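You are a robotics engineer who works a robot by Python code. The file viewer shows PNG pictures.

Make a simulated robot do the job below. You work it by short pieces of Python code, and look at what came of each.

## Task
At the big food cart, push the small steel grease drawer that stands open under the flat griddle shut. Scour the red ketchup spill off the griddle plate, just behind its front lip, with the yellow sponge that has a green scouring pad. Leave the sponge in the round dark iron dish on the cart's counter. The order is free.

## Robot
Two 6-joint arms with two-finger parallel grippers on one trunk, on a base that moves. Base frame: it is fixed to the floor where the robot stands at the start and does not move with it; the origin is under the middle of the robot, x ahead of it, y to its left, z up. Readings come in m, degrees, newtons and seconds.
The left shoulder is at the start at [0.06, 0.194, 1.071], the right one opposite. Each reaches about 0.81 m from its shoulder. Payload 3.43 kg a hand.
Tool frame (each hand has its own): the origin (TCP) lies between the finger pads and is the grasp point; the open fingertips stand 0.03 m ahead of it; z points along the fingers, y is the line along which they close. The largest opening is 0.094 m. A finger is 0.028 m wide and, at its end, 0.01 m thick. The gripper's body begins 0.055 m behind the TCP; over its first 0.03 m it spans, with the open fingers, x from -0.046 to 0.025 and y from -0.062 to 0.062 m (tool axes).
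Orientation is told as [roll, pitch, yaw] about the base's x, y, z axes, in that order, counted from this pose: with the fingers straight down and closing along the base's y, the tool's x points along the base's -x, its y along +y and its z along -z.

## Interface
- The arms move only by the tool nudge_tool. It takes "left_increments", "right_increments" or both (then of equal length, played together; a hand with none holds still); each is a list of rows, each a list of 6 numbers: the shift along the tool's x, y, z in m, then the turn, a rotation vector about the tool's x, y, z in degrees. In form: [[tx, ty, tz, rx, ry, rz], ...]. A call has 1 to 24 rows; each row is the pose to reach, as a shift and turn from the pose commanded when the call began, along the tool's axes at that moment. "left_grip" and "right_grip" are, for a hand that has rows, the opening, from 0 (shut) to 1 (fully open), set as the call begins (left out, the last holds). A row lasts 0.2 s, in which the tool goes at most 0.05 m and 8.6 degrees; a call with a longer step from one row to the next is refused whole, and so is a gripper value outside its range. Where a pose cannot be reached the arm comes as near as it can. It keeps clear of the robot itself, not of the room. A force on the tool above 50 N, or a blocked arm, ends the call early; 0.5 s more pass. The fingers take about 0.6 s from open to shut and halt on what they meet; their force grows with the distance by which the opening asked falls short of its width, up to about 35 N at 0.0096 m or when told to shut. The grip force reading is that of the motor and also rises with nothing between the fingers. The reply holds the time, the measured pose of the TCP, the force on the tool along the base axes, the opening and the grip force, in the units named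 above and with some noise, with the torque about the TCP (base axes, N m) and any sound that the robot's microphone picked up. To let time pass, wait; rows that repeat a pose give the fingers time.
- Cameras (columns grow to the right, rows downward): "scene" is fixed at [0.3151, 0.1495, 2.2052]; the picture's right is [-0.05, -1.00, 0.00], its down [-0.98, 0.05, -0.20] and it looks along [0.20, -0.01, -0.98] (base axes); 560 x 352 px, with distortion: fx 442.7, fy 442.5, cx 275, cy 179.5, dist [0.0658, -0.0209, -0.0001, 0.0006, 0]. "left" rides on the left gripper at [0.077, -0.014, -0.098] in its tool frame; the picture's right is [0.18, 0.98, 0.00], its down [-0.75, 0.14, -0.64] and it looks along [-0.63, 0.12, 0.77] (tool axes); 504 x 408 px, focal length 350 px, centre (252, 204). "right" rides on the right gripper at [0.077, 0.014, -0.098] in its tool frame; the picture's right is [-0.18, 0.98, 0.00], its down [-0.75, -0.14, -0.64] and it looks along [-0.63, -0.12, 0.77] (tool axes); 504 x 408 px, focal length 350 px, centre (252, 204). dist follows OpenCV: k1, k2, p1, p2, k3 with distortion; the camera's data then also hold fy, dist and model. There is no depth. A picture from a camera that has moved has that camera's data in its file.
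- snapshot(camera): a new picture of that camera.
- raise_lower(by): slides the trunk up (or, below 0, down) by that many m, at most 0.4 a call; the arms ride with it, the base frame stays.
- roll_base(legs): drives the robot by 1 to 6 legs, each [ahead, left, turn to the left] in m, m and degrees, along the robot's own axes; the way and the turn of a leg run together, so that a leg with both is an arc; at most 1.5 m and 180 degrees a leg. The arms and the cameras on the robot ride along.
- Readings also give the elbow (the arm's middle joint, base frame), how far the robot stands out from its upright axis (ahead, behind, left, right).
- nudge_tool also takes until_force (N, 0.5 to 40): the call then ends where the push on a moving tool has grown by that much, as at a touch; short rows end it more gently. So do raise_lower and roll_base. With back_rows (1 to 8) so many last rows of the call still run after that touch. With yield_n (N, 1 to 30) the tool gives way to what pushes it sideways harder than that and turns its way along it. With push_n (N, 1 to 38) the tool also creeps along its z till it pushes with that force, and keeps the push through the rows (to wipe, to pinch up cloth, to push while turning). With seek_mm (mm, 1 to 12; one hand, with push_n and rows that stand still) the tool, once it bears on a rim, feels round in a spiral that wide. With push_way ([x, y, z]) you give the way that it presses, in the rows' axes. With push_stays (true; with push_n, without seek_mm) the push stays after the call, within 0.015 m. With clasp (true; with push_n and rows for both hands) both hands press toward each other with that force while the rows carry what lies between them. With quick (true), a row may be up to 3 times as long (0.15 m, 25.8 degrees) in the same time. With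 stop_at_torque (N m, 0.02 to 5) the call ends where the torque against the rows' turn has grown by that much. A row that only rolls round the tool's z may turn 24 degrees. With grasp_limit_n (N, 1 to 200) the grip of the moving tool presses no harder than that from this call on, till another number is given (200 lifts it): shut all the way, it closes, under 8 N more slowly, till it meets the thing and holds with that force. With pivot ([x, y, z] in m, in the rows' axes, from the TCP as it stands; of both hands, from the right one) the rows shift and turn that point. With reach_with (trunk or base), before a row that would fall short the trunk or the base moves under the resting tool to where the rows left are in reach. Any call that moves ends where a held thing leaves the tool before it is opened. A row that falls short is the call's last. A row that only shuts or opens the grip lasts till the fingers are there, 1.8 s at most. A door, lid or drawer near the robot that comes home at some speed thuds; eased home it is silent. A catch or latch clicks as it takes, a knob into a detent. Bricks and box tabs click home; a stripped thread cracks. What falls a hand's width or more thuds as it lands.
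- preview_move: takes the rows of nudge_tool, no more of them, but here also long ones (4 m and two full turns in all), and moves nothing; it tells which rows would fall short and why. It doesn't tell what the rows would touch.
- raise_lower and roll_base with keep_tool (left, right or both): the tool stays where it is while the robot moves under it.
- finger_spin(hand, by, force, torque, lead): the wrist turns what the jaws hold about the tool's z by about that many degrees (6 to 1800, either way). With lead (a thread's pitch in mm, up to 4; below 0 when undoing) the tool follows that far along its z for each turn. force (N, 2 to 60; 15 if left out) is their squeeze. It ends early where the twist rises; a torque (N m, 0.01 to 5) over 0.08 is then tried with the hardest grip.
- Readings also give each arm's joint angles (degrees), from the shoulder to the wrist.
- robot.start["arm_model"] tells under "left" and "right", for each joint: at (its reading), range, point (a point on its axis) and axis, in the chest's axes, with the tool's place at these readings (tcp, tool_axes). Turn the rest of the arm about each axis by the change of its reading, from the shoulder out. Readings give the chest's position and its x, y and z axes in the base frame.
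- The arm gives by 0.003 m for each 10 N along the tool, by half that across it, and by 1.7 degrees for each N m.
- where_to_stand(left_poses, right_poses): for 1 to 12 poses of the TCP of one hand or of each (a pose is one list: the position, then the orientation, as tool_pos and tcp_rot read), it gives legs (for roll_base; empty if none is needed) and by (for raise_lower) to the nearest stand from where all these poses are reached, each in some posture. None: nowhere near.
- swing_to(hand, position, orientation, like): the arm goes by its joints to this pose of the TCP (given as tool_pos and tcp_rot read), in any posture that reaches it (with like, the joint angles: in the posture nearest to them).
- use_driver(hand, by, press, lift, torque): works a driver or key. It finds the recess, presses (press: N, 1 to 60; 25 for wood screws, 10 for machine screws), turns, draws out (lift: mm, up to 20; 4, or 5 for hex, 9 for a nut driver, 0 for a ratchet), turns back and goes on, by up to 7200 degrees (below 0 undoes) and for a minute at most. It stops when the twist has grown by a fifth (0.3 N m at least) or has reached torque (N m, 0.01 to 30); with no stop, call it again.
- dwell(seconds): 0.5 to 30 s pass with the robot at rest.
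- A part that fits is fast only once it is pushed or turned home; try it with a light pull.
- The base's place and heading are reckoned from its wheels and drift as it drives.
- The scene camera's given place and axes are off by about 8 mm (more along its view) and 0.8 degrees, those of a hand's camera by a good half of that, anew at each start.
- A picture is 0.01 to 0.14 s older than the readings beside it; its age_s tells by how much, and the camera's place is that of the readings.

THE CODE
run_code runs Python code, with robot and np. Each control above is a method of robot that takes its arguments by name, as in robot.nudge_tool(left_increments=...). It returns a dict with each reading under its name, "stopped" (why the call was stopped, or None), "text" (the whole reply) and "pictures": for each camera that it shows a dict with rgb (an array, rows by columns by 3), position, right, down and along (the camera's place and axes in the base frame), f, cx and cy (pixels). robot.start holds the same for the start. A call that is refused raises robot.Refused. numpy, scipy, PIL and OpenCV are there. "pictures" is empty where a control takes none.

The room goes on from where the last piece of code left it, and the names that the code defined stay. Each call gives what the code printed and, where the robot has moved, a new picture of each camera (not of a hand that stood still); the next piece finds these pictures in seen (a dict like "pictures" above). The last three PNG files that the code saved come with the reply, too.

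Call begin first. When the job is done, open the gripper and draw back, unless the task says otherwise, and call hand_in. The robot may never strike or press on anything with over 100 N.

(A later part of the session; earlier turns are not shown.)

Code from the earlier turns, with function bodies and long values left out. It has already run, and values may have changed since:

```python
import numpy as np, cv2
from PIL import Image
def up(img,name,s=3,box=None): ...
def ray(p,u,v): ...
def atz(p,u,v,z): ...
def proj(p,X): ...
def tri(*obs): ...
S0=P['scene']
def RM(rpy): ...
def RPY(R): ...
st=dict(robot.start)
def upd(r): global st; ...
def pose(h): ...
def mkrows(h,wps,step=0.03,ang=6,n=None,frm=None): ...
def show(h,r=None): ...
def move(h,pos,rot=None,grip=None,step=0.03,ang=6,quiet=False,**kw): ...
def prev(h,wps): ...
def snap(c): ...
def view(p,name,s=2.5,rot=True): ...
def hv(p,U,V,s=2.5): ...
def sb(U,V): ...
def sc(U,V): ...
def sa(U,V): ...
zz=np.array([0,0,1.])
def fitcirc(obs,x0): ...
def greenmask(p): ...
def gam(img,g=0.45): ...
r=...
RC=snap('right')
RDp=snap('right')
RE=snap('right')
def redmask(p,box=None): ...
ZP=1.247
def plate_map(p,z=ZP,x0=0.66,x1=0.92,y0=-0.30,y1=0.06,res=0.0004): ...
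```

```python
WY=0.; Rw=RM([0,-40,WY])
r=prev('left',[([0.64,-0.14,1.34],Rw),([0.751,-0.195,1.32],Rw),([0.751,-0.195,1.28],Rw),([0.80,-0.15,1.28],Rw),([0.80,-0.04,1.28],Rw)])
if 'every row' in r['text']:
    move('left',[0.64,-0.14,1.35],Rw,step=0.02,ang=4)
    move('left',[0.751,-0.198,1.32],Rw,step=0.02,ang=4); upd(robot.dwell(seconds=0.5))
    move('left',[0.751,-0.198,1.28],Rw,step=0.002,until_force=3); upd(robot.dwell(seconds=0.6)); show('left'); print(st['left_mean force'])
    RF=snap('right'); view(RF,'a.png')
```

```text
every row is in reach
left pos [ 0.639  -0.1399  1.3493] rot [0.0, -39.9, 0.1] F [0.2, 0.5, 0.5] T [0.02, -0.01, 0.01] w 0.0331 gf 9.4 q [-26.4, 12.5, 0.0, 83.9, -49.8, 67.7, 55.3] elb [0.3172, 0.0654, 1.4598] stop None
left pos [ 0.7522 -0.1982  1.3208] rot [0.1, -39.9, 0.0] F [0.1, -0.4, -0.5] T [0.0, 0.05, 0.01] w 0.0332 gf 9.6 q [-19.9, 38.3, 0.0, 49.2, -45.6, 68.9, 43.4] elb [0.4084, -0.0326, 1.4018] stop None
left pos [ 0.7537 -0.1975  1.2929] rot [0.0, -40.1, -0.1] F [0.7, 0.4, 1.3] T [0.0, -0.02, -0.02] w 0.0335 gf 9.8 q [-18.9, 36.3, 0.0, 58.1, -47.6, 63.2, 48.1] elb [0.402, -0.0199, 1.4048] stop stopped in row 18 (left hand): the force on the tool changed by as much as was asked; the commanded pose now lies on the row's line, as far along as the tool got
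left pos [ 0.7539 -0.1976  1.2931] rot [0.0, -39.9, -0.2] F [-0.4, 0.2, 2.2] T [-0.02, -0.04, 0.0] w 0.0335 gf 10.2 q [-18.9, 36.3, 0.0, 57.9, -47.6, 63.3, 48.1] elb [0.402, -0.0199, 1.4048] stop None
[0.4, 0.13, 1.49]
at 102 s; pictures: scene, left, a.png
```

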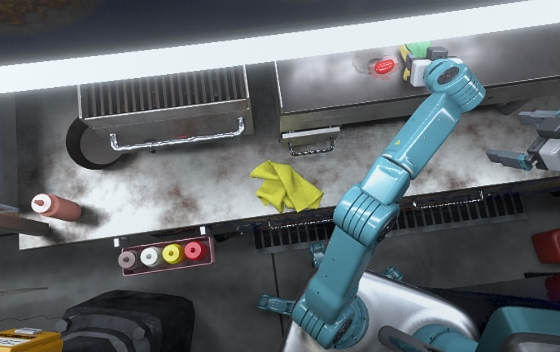

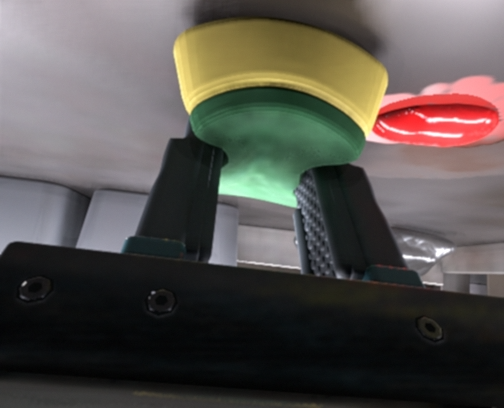

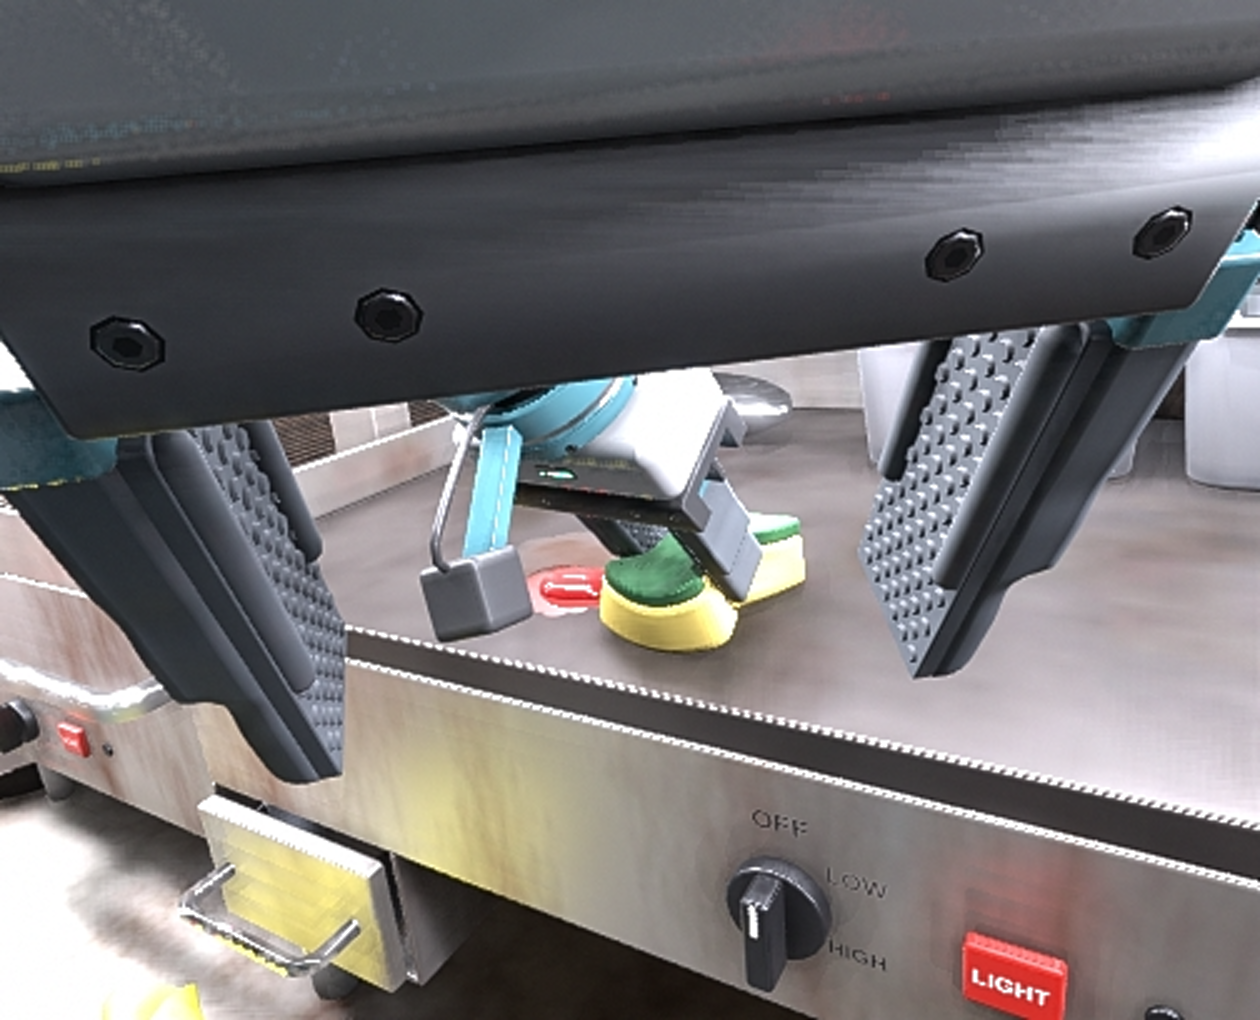

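```python
for i in range(4):
    p,R=pose('left')
    d=R.T@(-zz*0.002); rows=[list(map(float,d))+[0,0,0]]*4
    r=upd(robot.nudge_tool(left_increments=rows)); print(r['left_tool_pos'],r.get('left_mean force'),r['left_ft_torque'],r['left_finger_force'])
    if r['left_mean force'][2]>6.5: break
view(snap('right'),'a.png'); view(snap('left'),'b.png')
```

```text
[0.7511, -0.1964, 1.2907] [0.81, -0.09, 2.74] [-0.02, 0.01, 0.06] 10.5
[0.7518, -0.1976, 1.2908] [0.93, -0.4, 4.13] [0.0, -0.06, 0.01] 10.6
[0.7513, -0.1984, 1.2883] [1.17, 0.01, 5.41] [-0.03, -0.05, 0.0] 11.2
[0.7506, -0.197, 1.287] [1.44, -0.34, 6.63] [-0.02, -0.08, 0.0] 11.2
at 105 s; pictures: scene, left, a.png, b.png
```

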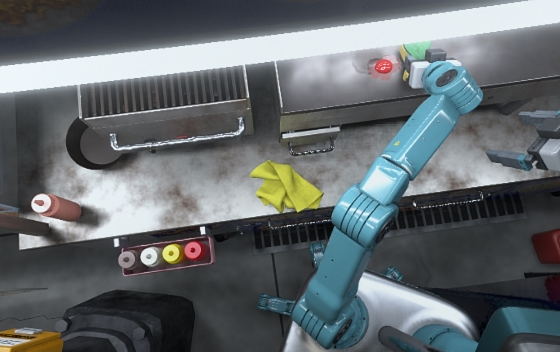

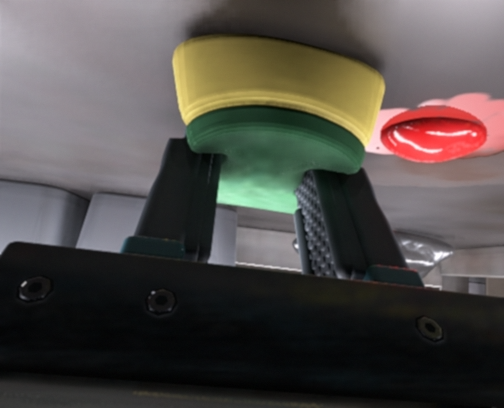

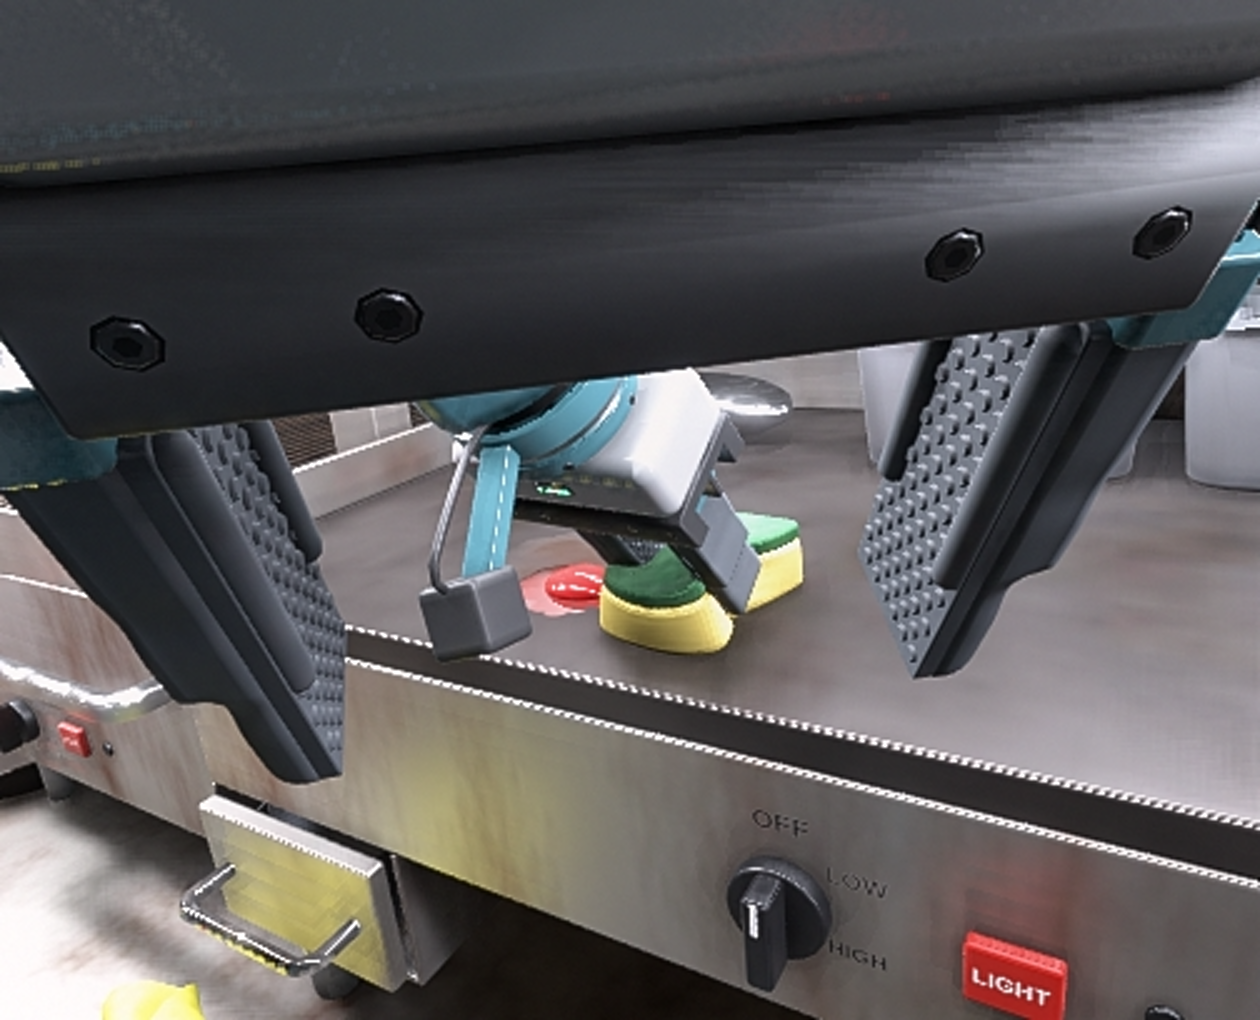

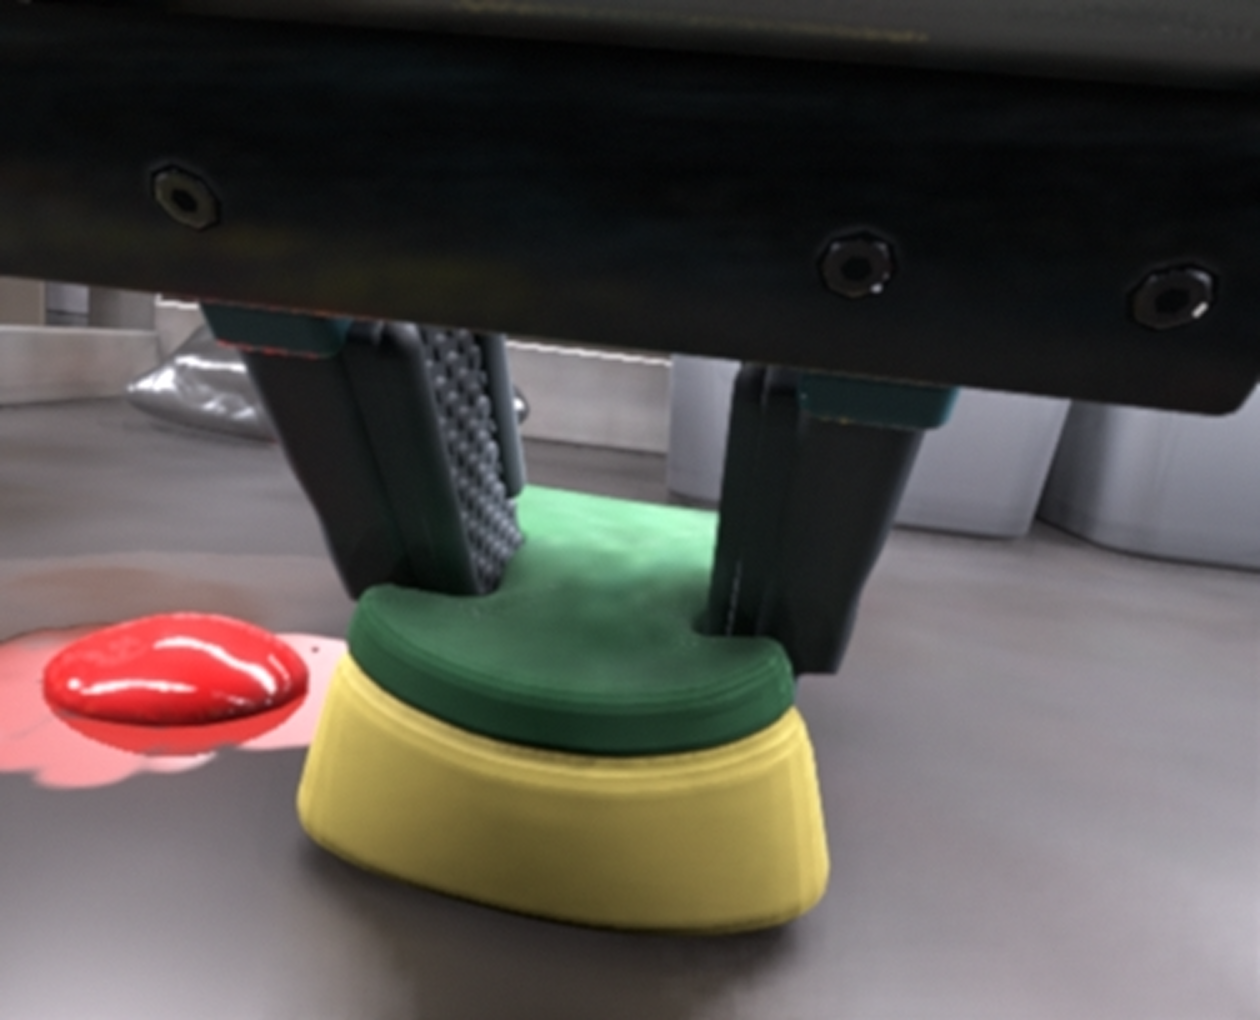

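```python
def stroke(ds,step=0.006,push=None,**kw):
    # ds: list of base-frame offsets from the present commanded pose
    p,R=pose('left')
    rows=mkrows('left',[(p+np.array(d,float),None) for d in ds],step=step)
    assert len(rows)<=24,len(rows)
    if push: kw.update(push_n=push,push_way=[float(x) for x in R.T@(-zz)])
    r=upd(robot.nudge_tool(left_increments=rows,**kw)); show('left'); 
    ex=[l for l in r['text'].split('\n') if ('heard' in l or 'push' in l or 'short' in l)]
    if ex: print(ex)
    return r
stroke([[0,0.035,0]],step=0.003)
view(snap('right'),'a.png'); view(snap('left'),'b.png')
```

```text
left pos [ 0.7511 -0.1648  1.2866] rot [-0.3, -40.3, 0.0] F [0.7, -3.0, 5.6] T [-0.09, -0.03, -0.01] w 0.0336 gf 10.7 q [-15.8, 30.7, 0.0, 66.6, -47.9, 58.8, 48.4] elb [0.3936, 0.0075, 1.4172] stop None
at 110 s; pictures: scene, left, a.png, b.png
```

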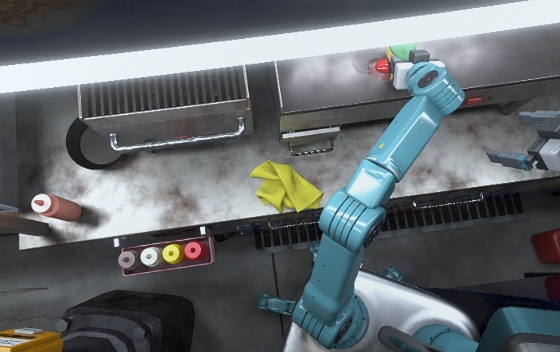

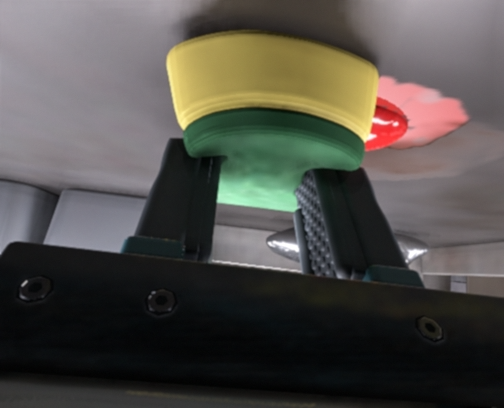

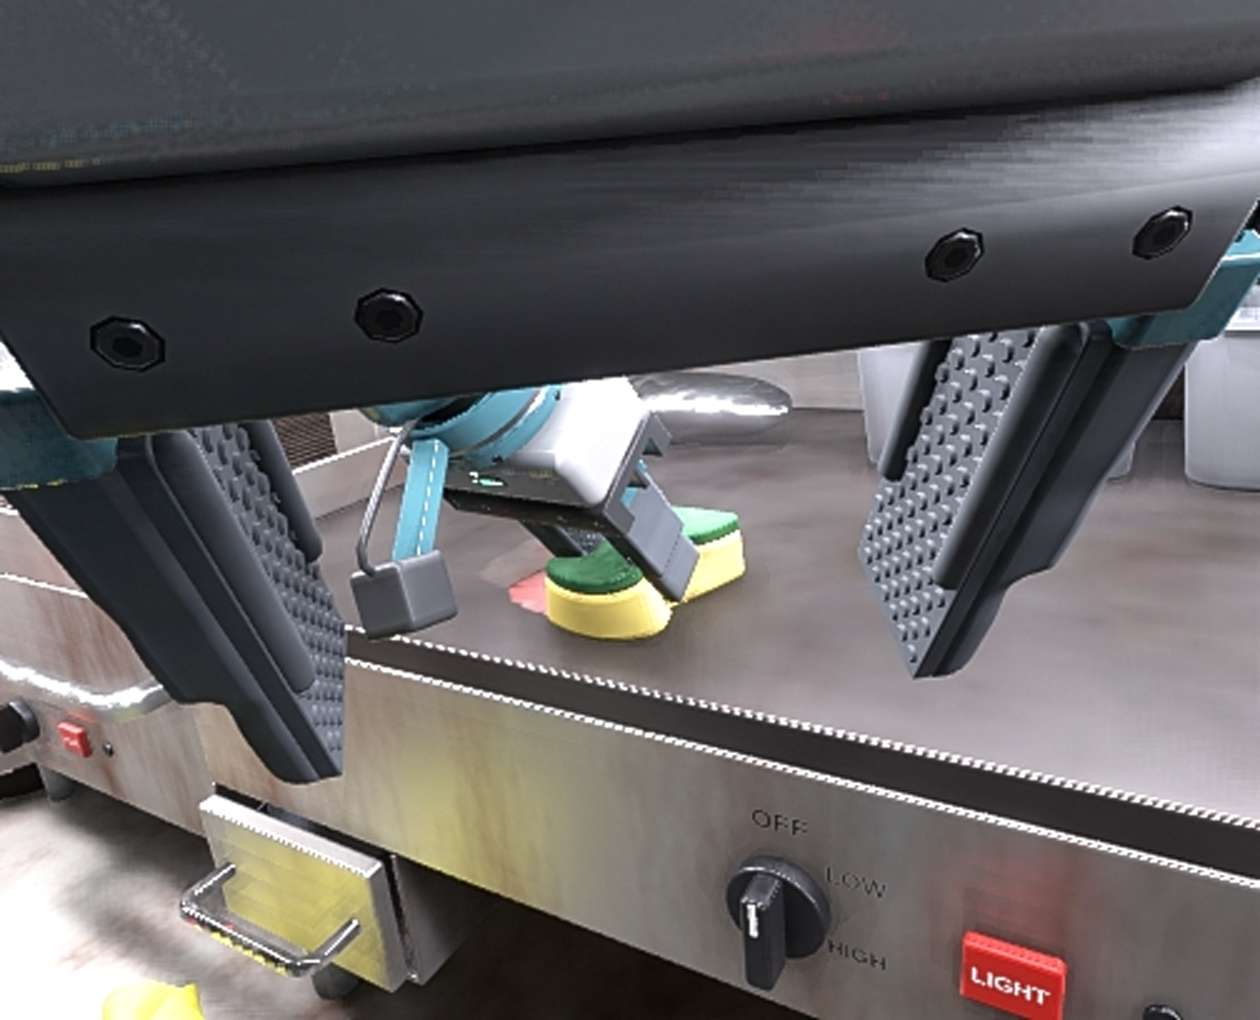

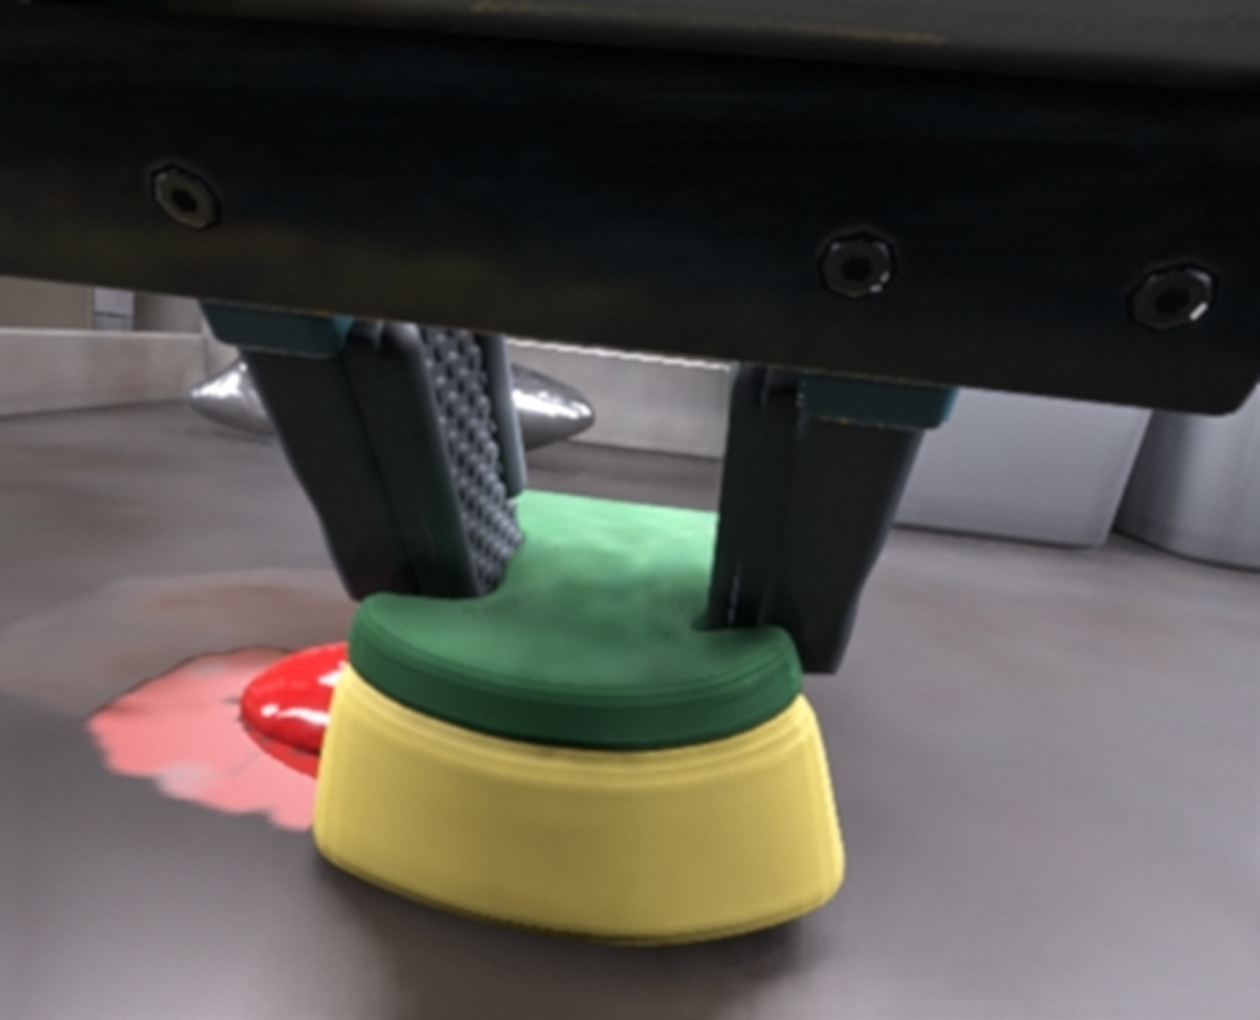

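```python
stroke([[0,0.035,0]],step=0.002); view(snap('left'),'a.png',2)
stroke([[0,0.07,0]],step=0.003)
view(snap('right'),'b.png'); view(snap('left'),'c.png',2)
```

```text
left pos [ 0.7502 -0.1282  1.2867] rot [-0.3, -40.3, 0.1] F [-0.5, -2.9, 5.4] T [-0.09, 0.0, -0.02] w 0.0336 gf 11.0 q [-12.5, 26.3, 0.0, 71.7, -47.2, 55.9, 46.3] elb [0.3885, 0.0341, 1.4268] stop None
left pos [ 0.7516 -0.0589  1.2882] rot [-0.3, -40.2, 0.1] F [0.5, -2.2, 4.1] T [-0.06, 0.03, -0.02] w 0.0336 gf 11.0 q [-5.3, 19.1, 0.0, 78.1, -44.1, 51.4, 39.5] elb [0.3686, 0.071, 1.4346] stop None
at 121 s; pictures: scene, left, a.png, b.png, c.png
```

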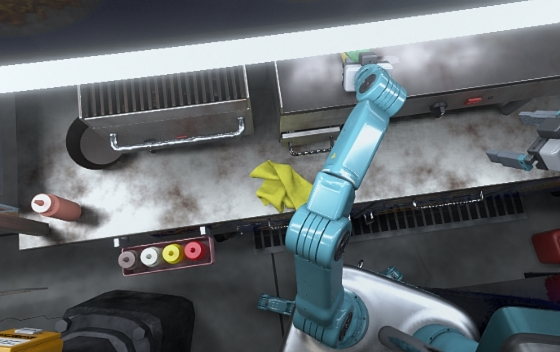

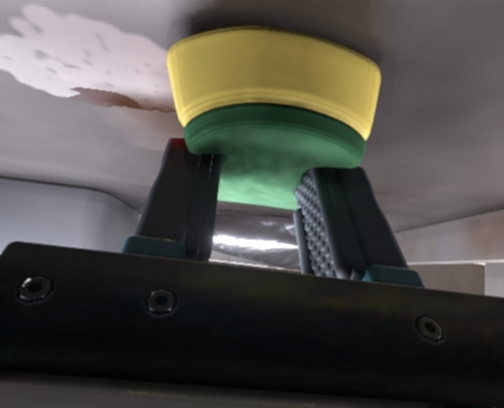

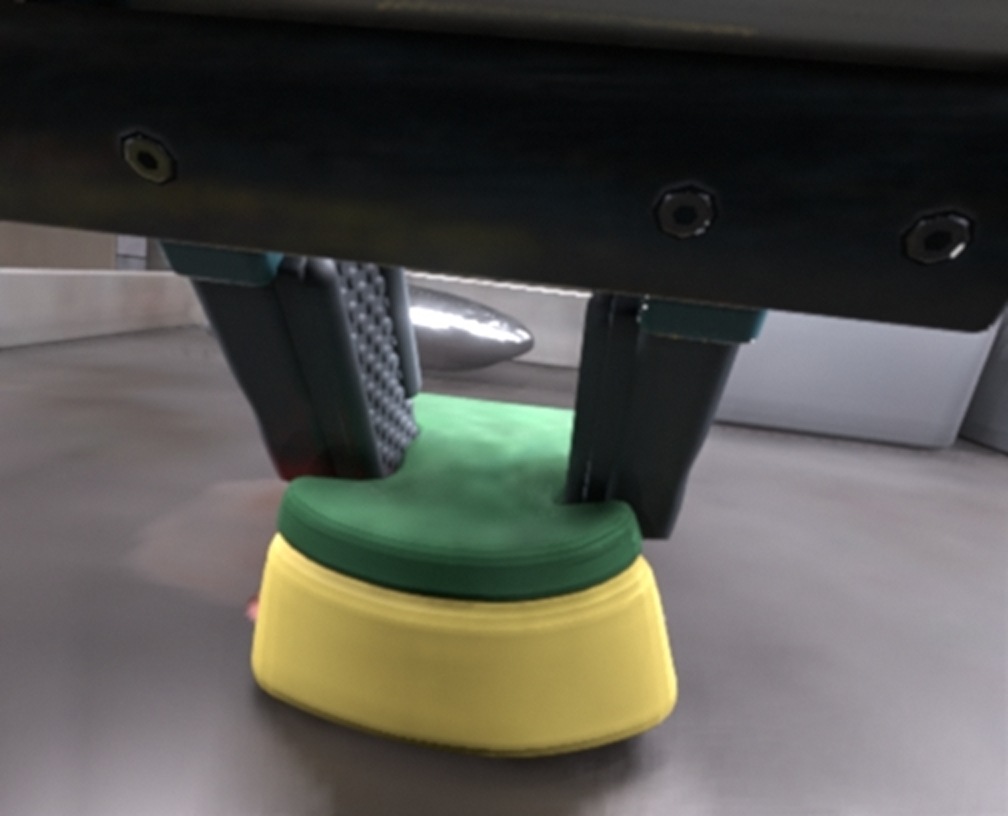

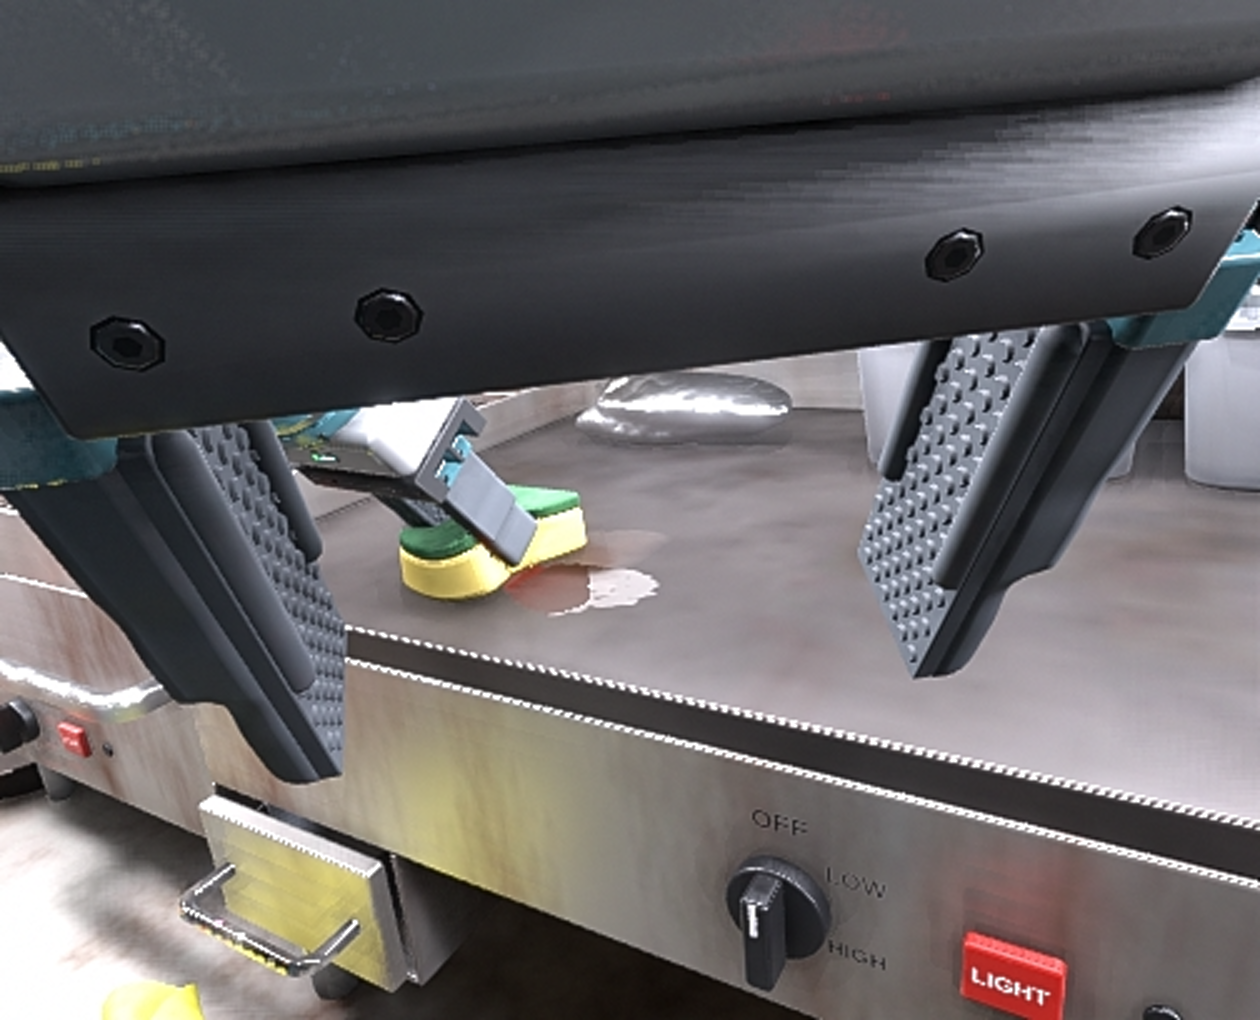

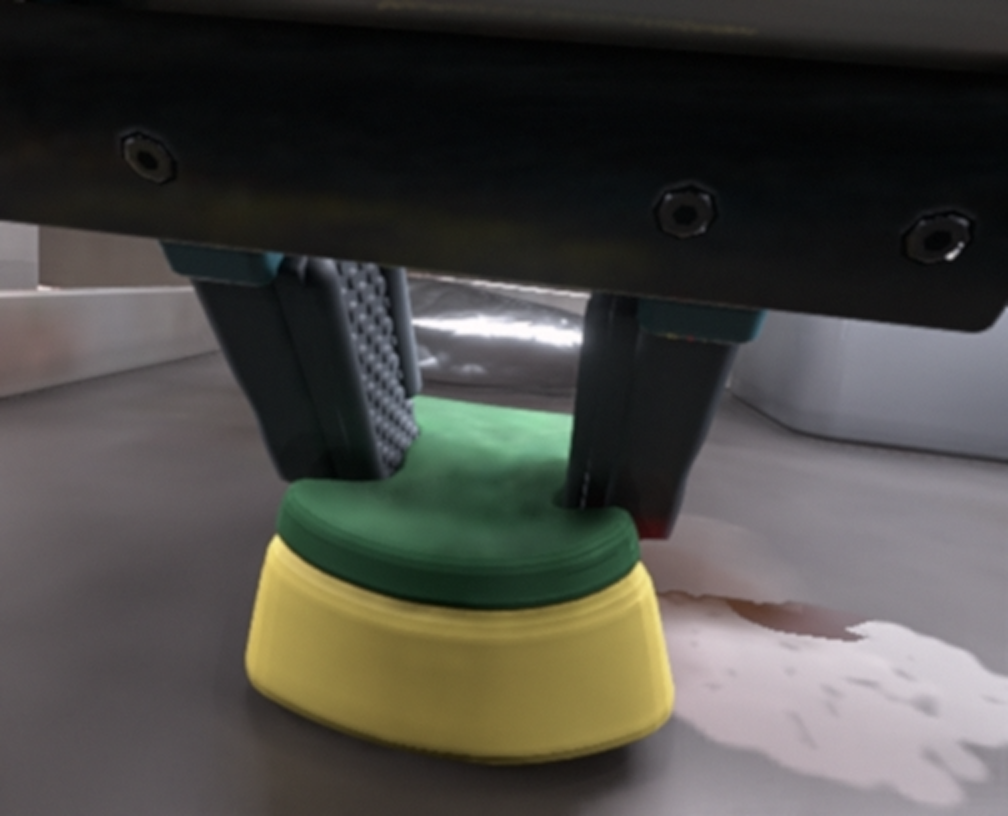

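```python
def goto_xy(pts,step=0.012,push=7):
    p,R=pose('left')
    return stroke([[x-p[0],y-p[1],0] for x,y in pts],step=step,push=push)
goto_xy([(0.751,-0.195),(0.751,-0.06)],step=0.012)
goto_xy([(0.751,-0.195),(0.751,-0.06)],step=0.012)
goto_xy([(0.751,-0.04)],step=0.012)
view(snap('right'),'b.png'); view(snap('left'),'c.png',2)
```

```text
left pos [ 0.7501 -0.0605  1.2867] rot [-0.5, -40.5, 0.2] F [0.8, -1.9, 6.6] T [-0.08, -0.08, 0.03] w 0.0339 gf 11.4 q [-5.4, 19.0, 0.0, 78.9, -44.7, 50.7, 40.3] elb [0.3686, 0.071, 1.4346] stop None
left pos [ 0.7505 -0.0606  1.2859] rot [-0.6, -40.5, 0.2] F [0.6, -3.2, 7.1] T [-0.12, -0.08, -0.02] w 0.0339 gf 11.5 q [-5.3, 19.1, 0.0, 78.7, -44.5, 50.7, 40.1] elb [0.371, 0.0729, 1.4375] stop None
left pos [ 0.7518 -0.04    1.2859] rot [-0.5, -40.3, 0.1] F [-1.1, -2.2, 5.7] T [-0.09, -0.02, -0.01] w 0.0339 gf 11.4 q [-2.9, 17.4, 0.0, 79.7, -42.9, 49.7, 37.1] elb [0.3676, 0.0839, 1.4385] stop None
at 133 s; pictures: scene, left, b.png, c.png
```

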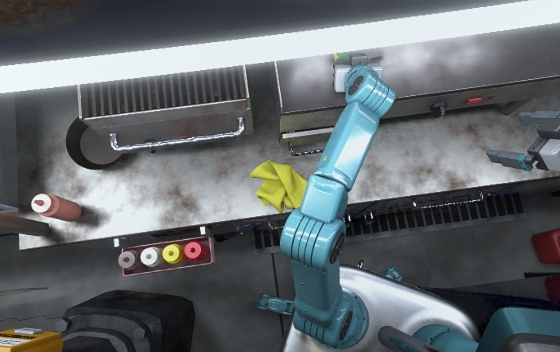

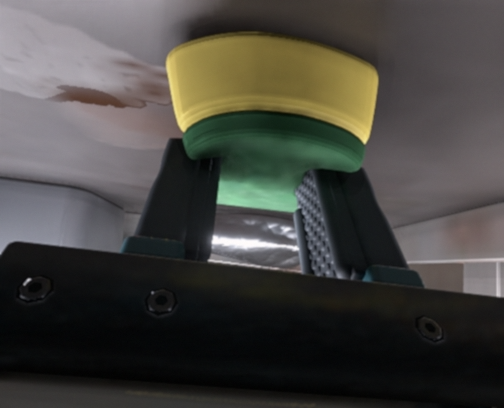

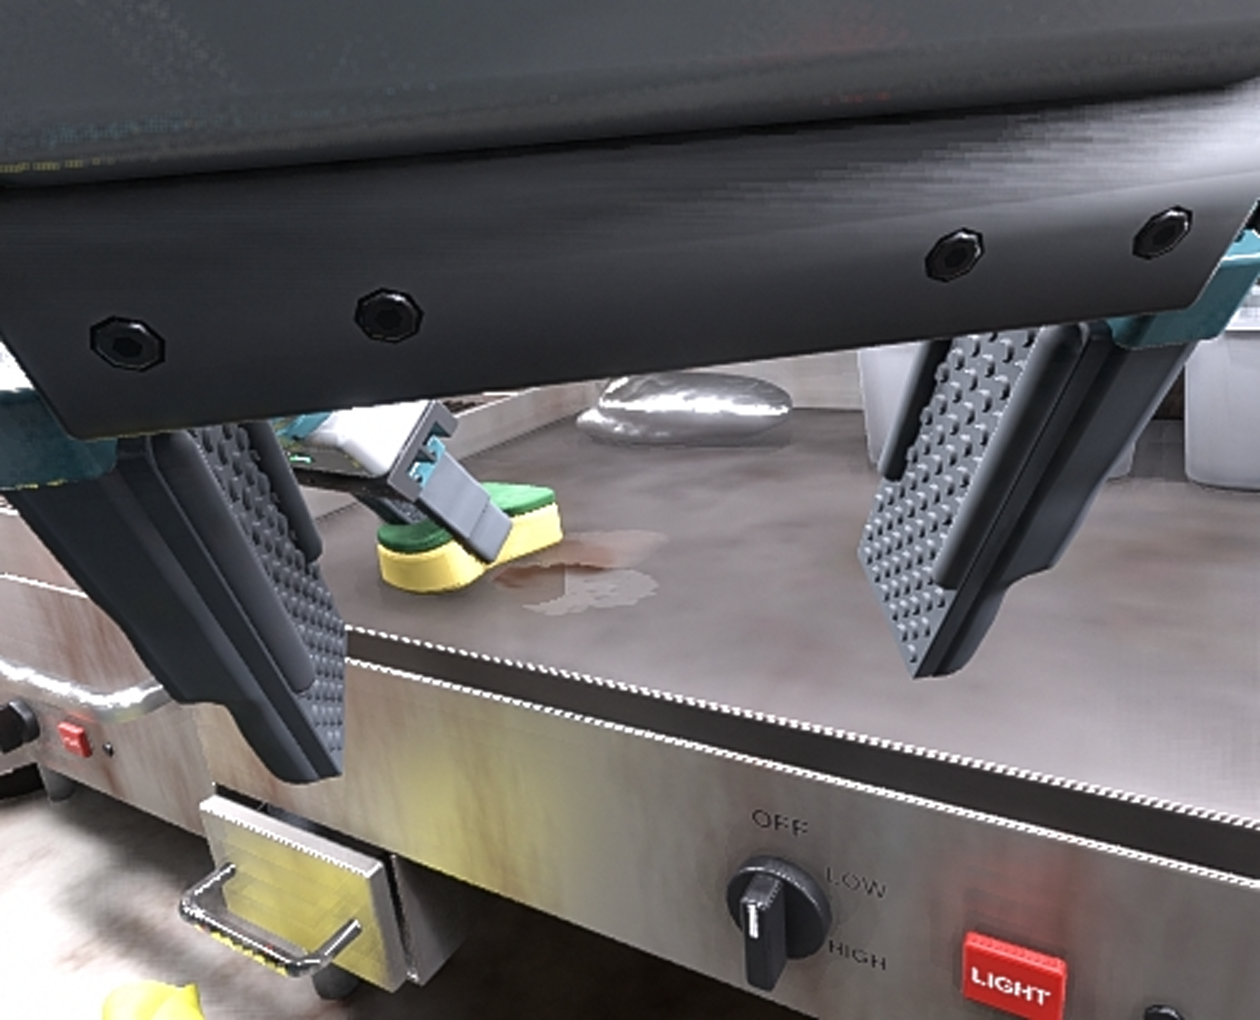

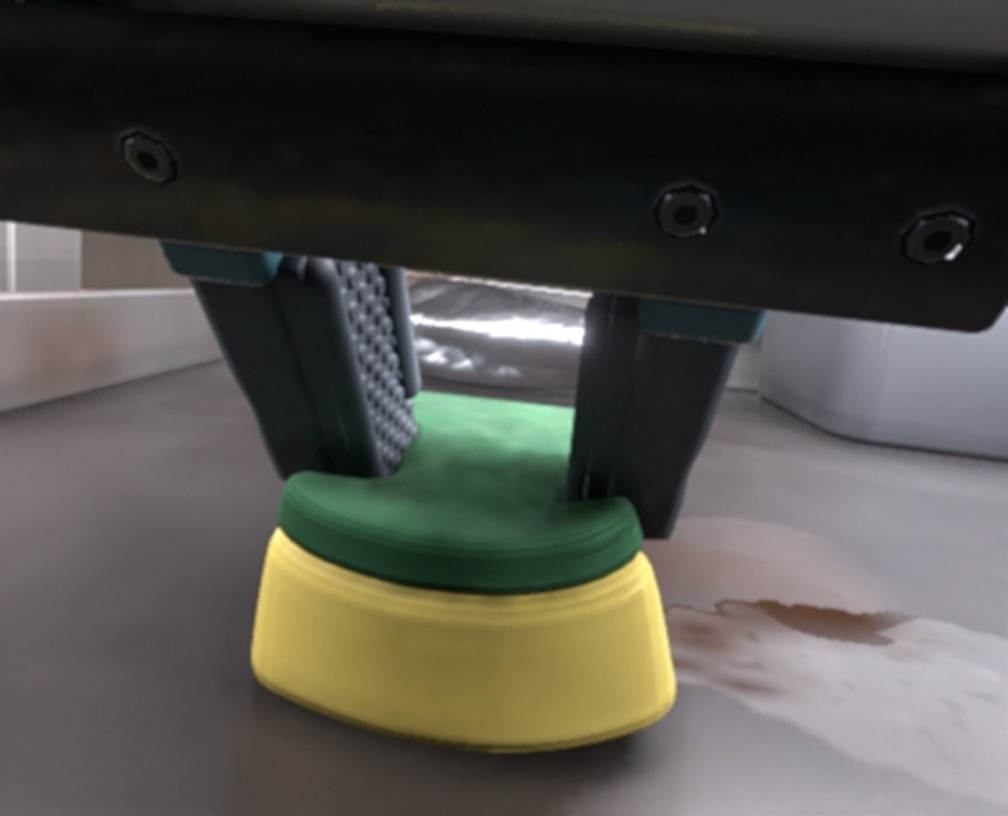

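```python
def inspect(tag=''):
    global RI,SI
    RI=snap('right'); SI=snap('scene')
    Image.fromarray(np.vstack([plate_map(RI,x0=0.68,x1=0.88),plate_map(SI,x0=0.68,x1=0.84)])).save('a.png')
    up(RI['rgb'][::-1,::-1],'b.png',7,(150,190,330,280))
for x in (0.765,0.78,0.765,0.745):
    goto_xy([(x,-0.05)],step=0.012,push=8)
    goto_xy([(x,-0.19),(x,-0.05)],step=0.013,push=8)
p,R=pose('left'); move('left',p+zz*0.04,None,step=0.008); move('left',[0.70,0.03,1.34],Rw,step=0.02); upd(robot.dwell(seconds=0.5))
inspect()
```

```text
left pos [ 0.764  -0.0475  1.2858] rot [0.1, -40.2, 0.0] F [-1.4, 1.6, 5.9] T [0.04, -0.01, 0.05] w 0.0339 gf 11.5 q [-3.3, 20.6, 0.0, 75.4, -42.9, 51.1, 36.6] elb [0.3776, 0.0711, 1.4321] stop None
left pos [ 0.7651 -0.0535  1.2847] rot [-0.5, -40.3, 0.1] F [-0.3, -3.3, 7.8] T [-0.16, -0.05, -0.02] w 0.0339 gf 11.5 q [-3.5, 21.0, 0.0, 75.1, -42.7, 50.7, 36.9] elb [0.3772, 0.0698, 1.4308] stop None
left pos [ 0.7788 -0.0477  1.2849] rot [-0.3, -40.3, 0.0] F [-2.0, -1.4, 6.4] T [-0.03, 0.0, 0.0] w 0.0339 gf 11.0 q [-2.3, 23.4, 0.0, 70.7, -41.1, 51.6, 33.9] elb [0.3903, 0.0665, 1.4237] stop None
left pos [ 0.7829 -0.0515  1.2852] rot [-0.5, -40.5, 0.0] F [-0.4, -3.4, 6.7] T [-0.11, -0.05, 0.01] w 0.034 gf 11.9 q [-2.5, 23.9, 0.0, 70.1, -41.0, 51.5, 34.0] elb [0.3894, 0.0641, 1.4239] stop None
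left pos [ 0.766  -0.0469  1.2856] rot [-0.2, -40.6, 0.1] F [2.6, -1.0, 7.9] T [-0.02, -0.12, 0.02] w 0.034 gf 11.3 q [-3.1, 20.4, 0.0, 75.9, -43.0, 50.3, 36.9] elb [0.3754, 0.0719, 1.4332] stop None
left pos [ 0.7625 -0.0524  1.2843] rot [-0.6, -40.5, 0.0] F [0.3, -3.4, 7.1] T [-0.12, -0.05, -0.07] w 0.034 gf 11.5 q [-3.7, 20.5, 0.0, 76.0, -43.0, 50.5, 37.3] elb [0.3746, 0.0727, 1.4317] stop None
left pos [ 0.7466 -0.0491  1.2854] rot [-0.3, -40.4, 0.1] F [2.5, 0.4, 8.7] T [0.0, -0.09, -0.01] w 0.034 gf 11.6 q [-4.4, 17.2, 0.0, 81.2, -44.8, 49.7, 39.9] elb [0.3609, 0.079, 1.4379] stop None
left pos [ 0.7435 -0.0523  1.2856] rot [-0.5, -40.4, 0.2] F [-0.4, -4.0, 7.3] T [-0.13, -0.06, -0.02] w 0.034 gf 11.5 q [-4.6, 16.9, 0.0, 81.6, -44.7, 49.6, 40.2] elb [0.3591, 0.0818, 1.44] stop None
left pos [ 0.7465 -0.0499  1.3205] rot [0.1, -39.8, 0.0] F [0.2, 0.0, -0.3] T [0.0, -0.02, 0.04] w 0.0333 gf 10.0 q [-6.3, 18.0, 0.0, 73.1, -41.6, 56.8, 35.0] elb [0.3613, 0.0717, 1.4415] stop None
left pos [0.6992 0.0308 1.339 ] rot [-0.2, -40.4, 0.0] F [0.4, 0.0, -0.6] T [0.04, 0.03, 0.02] w 0.0333 gf 10.1 q [0.4, 3.6, 0.0, 84.9, -36.9, 54.1, 26.8] elb [0.2997, 0.1253, 1.4527] stop None
at 160 s; pictures: scene, left, a.png, b.png
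```

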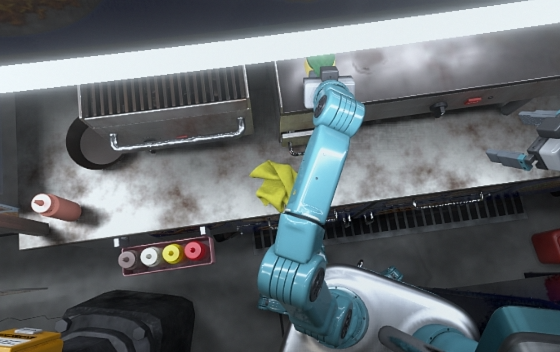

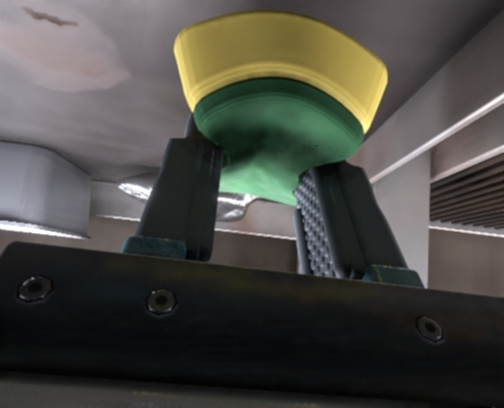

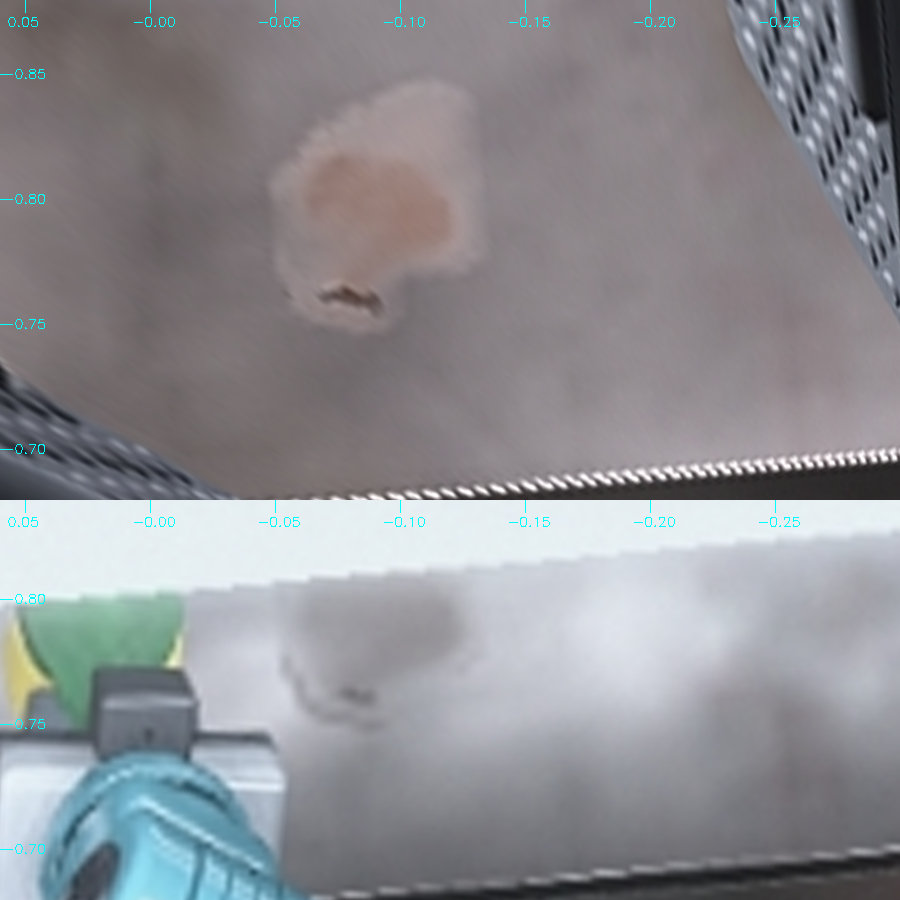

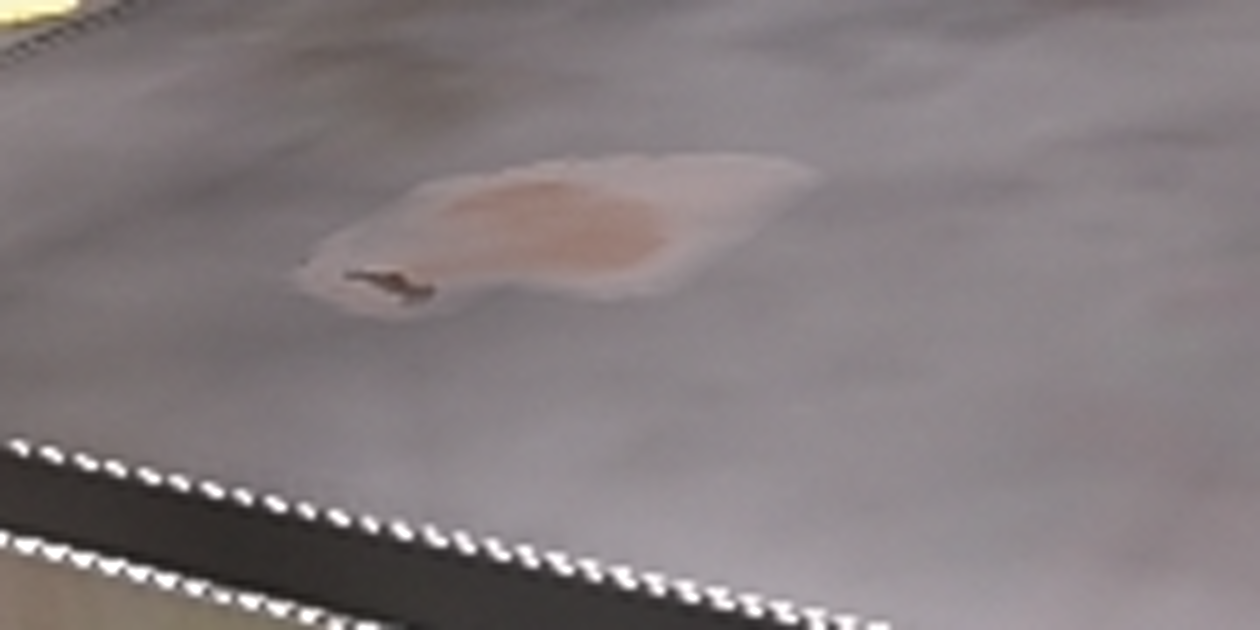

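```python
def col(p,x,y,r=0.006):
    g=np.array([[x+a,y+b,ZP] for a in np.linspace(-r,r,7) for b in np.linspace(-r,r,7)]); uv=np.round(proj(p,g)).astype(int)
    return p['rgb'][uv[:,1],uv[:,0]].mean(0).round(1)
RI1=RI
def setdown(x,y):
    move('left',[x,y,1.315],Rw,step=0.02,quiet=True); upd(robot.dwell(seconds=0.5))
    move('left',[x,y,1.283],Rw,step=0.003,until_force=4)
setdown(0.748,-0.03)
for x in (0.748,0.735,0.76):
    goto_xy([(x,-0.03),(x,-0.14),(x,-0.03)],step=0.012,push=8)
for x in (0.785,0.785,0.785):
    goto_xy([(x,-0.03),(x,-0.15),(x,-0.03)],step=0.014,push=9)
p,R=pose('left'); move('left',p+zz*0.04,None,step=0.008); move('left',[0.70,0.03,1.34],Rw,step=0.02); upd(robot.dwell(seconds=0.5))
inspect()
for p in (RE,RI1,RI): print(col(p,0.805,-0.08),col(p,0.83,-0.11),col(p,0.82,-0.17),col(p,0.76,-0.13))
```

```text
left pos [ 0.7476 -0.0304  1.2913] rot [0.0, -40.2, 0.0] F [-0.4, 0.5, 2.5] T [-0.03, 0.02, -0.02] w 0.0333 gf 10.4 q [-2.4, 16.1, 0.0, 80.1, -42.3, 50.2, 35.8] elb [0.356, 0.09, 1.4378] stop stopped in row 11 (left hand): the force on the tool changed by as much as was asked; the commanded pose now lies on the row's line, as far along as the tool got
left pos [ 0.7472 -0.032   1.2851] rot [-0.3, -40.2, 0.1] F [0.7, -3.8, 7.3] T [-0.17, -0.08, -0.03] w 0.0339 gf 11.9 q [-2.2, 16.1, 0.0, 81.3, -42.8, 49.0, 36.7] elb [0.3617, 0.0885, 1.4417] stop None
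left pos [ 0.736  -0.0293  1.2843] rot [-0.4, -40.3, 0.1] F [1.1, -3.4, 7.9] T [-0.14, -0.05, -0.08] w 0.0339 gf 12.0 q [-2.5, 13.9, 0.0, 84.7, -43.6, 48.4, 38.1] elb [0.3478, 0.0973, 1.4439] stop None
left pos [ 0.7598 -0.0299  1.2853] rot [-0.3, -40.2, 0.2] F [-0.3, -2.5, 8.4] T [-0.11, -0.1, -0.01] w 0.0339 gf 11.3 q [-1.3, 18.1, 0.0, 78.3, -41.9, 49.2, 35.2] elb [0.3663, 0.0827, 1.4371] stop None
left pos [ 0.785  -0.0307  1.2852] rot [-0.4, -40.4, 0.3] F [0.0, -3.4, 7.8] T [-0.1, -0.07, -0.03] w 0.0339 gf 11.7 q [0.0, 22.7, 0.0, 70.7, -39.5, 50.6, 31.3] elb [0.3887, 0.0724, 1.4216] stop None
left pos [ 0.7846 -0.028   1.2842] rot [-0.4, -40.4, 0.3] F [-0.6, -4.5, 7.8] T [-0.13, -0.06, 0.01] w 0.0338 gf 11.7 q [0.1, 22.7, 0.0, 70.7, -39.5, 50.5, 31.3] elb [0.3894, 0.0755, 1.4242] stop None
left pos [ 0.7848 -0.0321  1.2841] rot [-0.4, -40.5, 0.1] F [0.0, -4.2, 9.2] T [-0.12, -0.06, -0.04] w 0.0338 gf 12.4 q [-0.1, 22.8, 0.0, 70.8, -39.7, 50.4, 31.6] elb [0.3874, 0.0739, 1.4199] stop None
left pos [ 0.7861 -0.0301  1.3193] rot [0.1, -39.8, 0.0] F [0.7, 1.0, -0.1] T [0.02, -0.01, -0.04] w 0.0334 gf 10.3 q [-1.8, 24.4, 0.0, 61.1, -37.2, 58.4, 26.9] elb [0.3946, 0.0668, 1.4212] stop None
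left pos [0.7017 0.0299 1.3388] rot [0.0, -40.1, 0.0] F [0.2, 0.0, -0.5] T [-0.02, 0.03, 0.0] w 0.0334 gf 10.2 q [0.2, 4.1, 0.0, 84.1, -37.2, 54.8, 27.0] elb [0.3037, 0.1194, 1.4563] stop None
[171.  140.3 133.3] [181.5 165.4 167.6] [151.2 142.8 146.7] [254.  148.  149.9]
[150.3 125.3 118.9] [164.5 150.5 152.4] [137.5 129.6 133.5] [132.4 124.5 128.3]
[161.5 134.6 127.8] [175.9 161.5 163.7] [147.1 139.4 143.1] [141.9 134.  137.4]
at 197 s; pictures: scene, a.png, b.png
```

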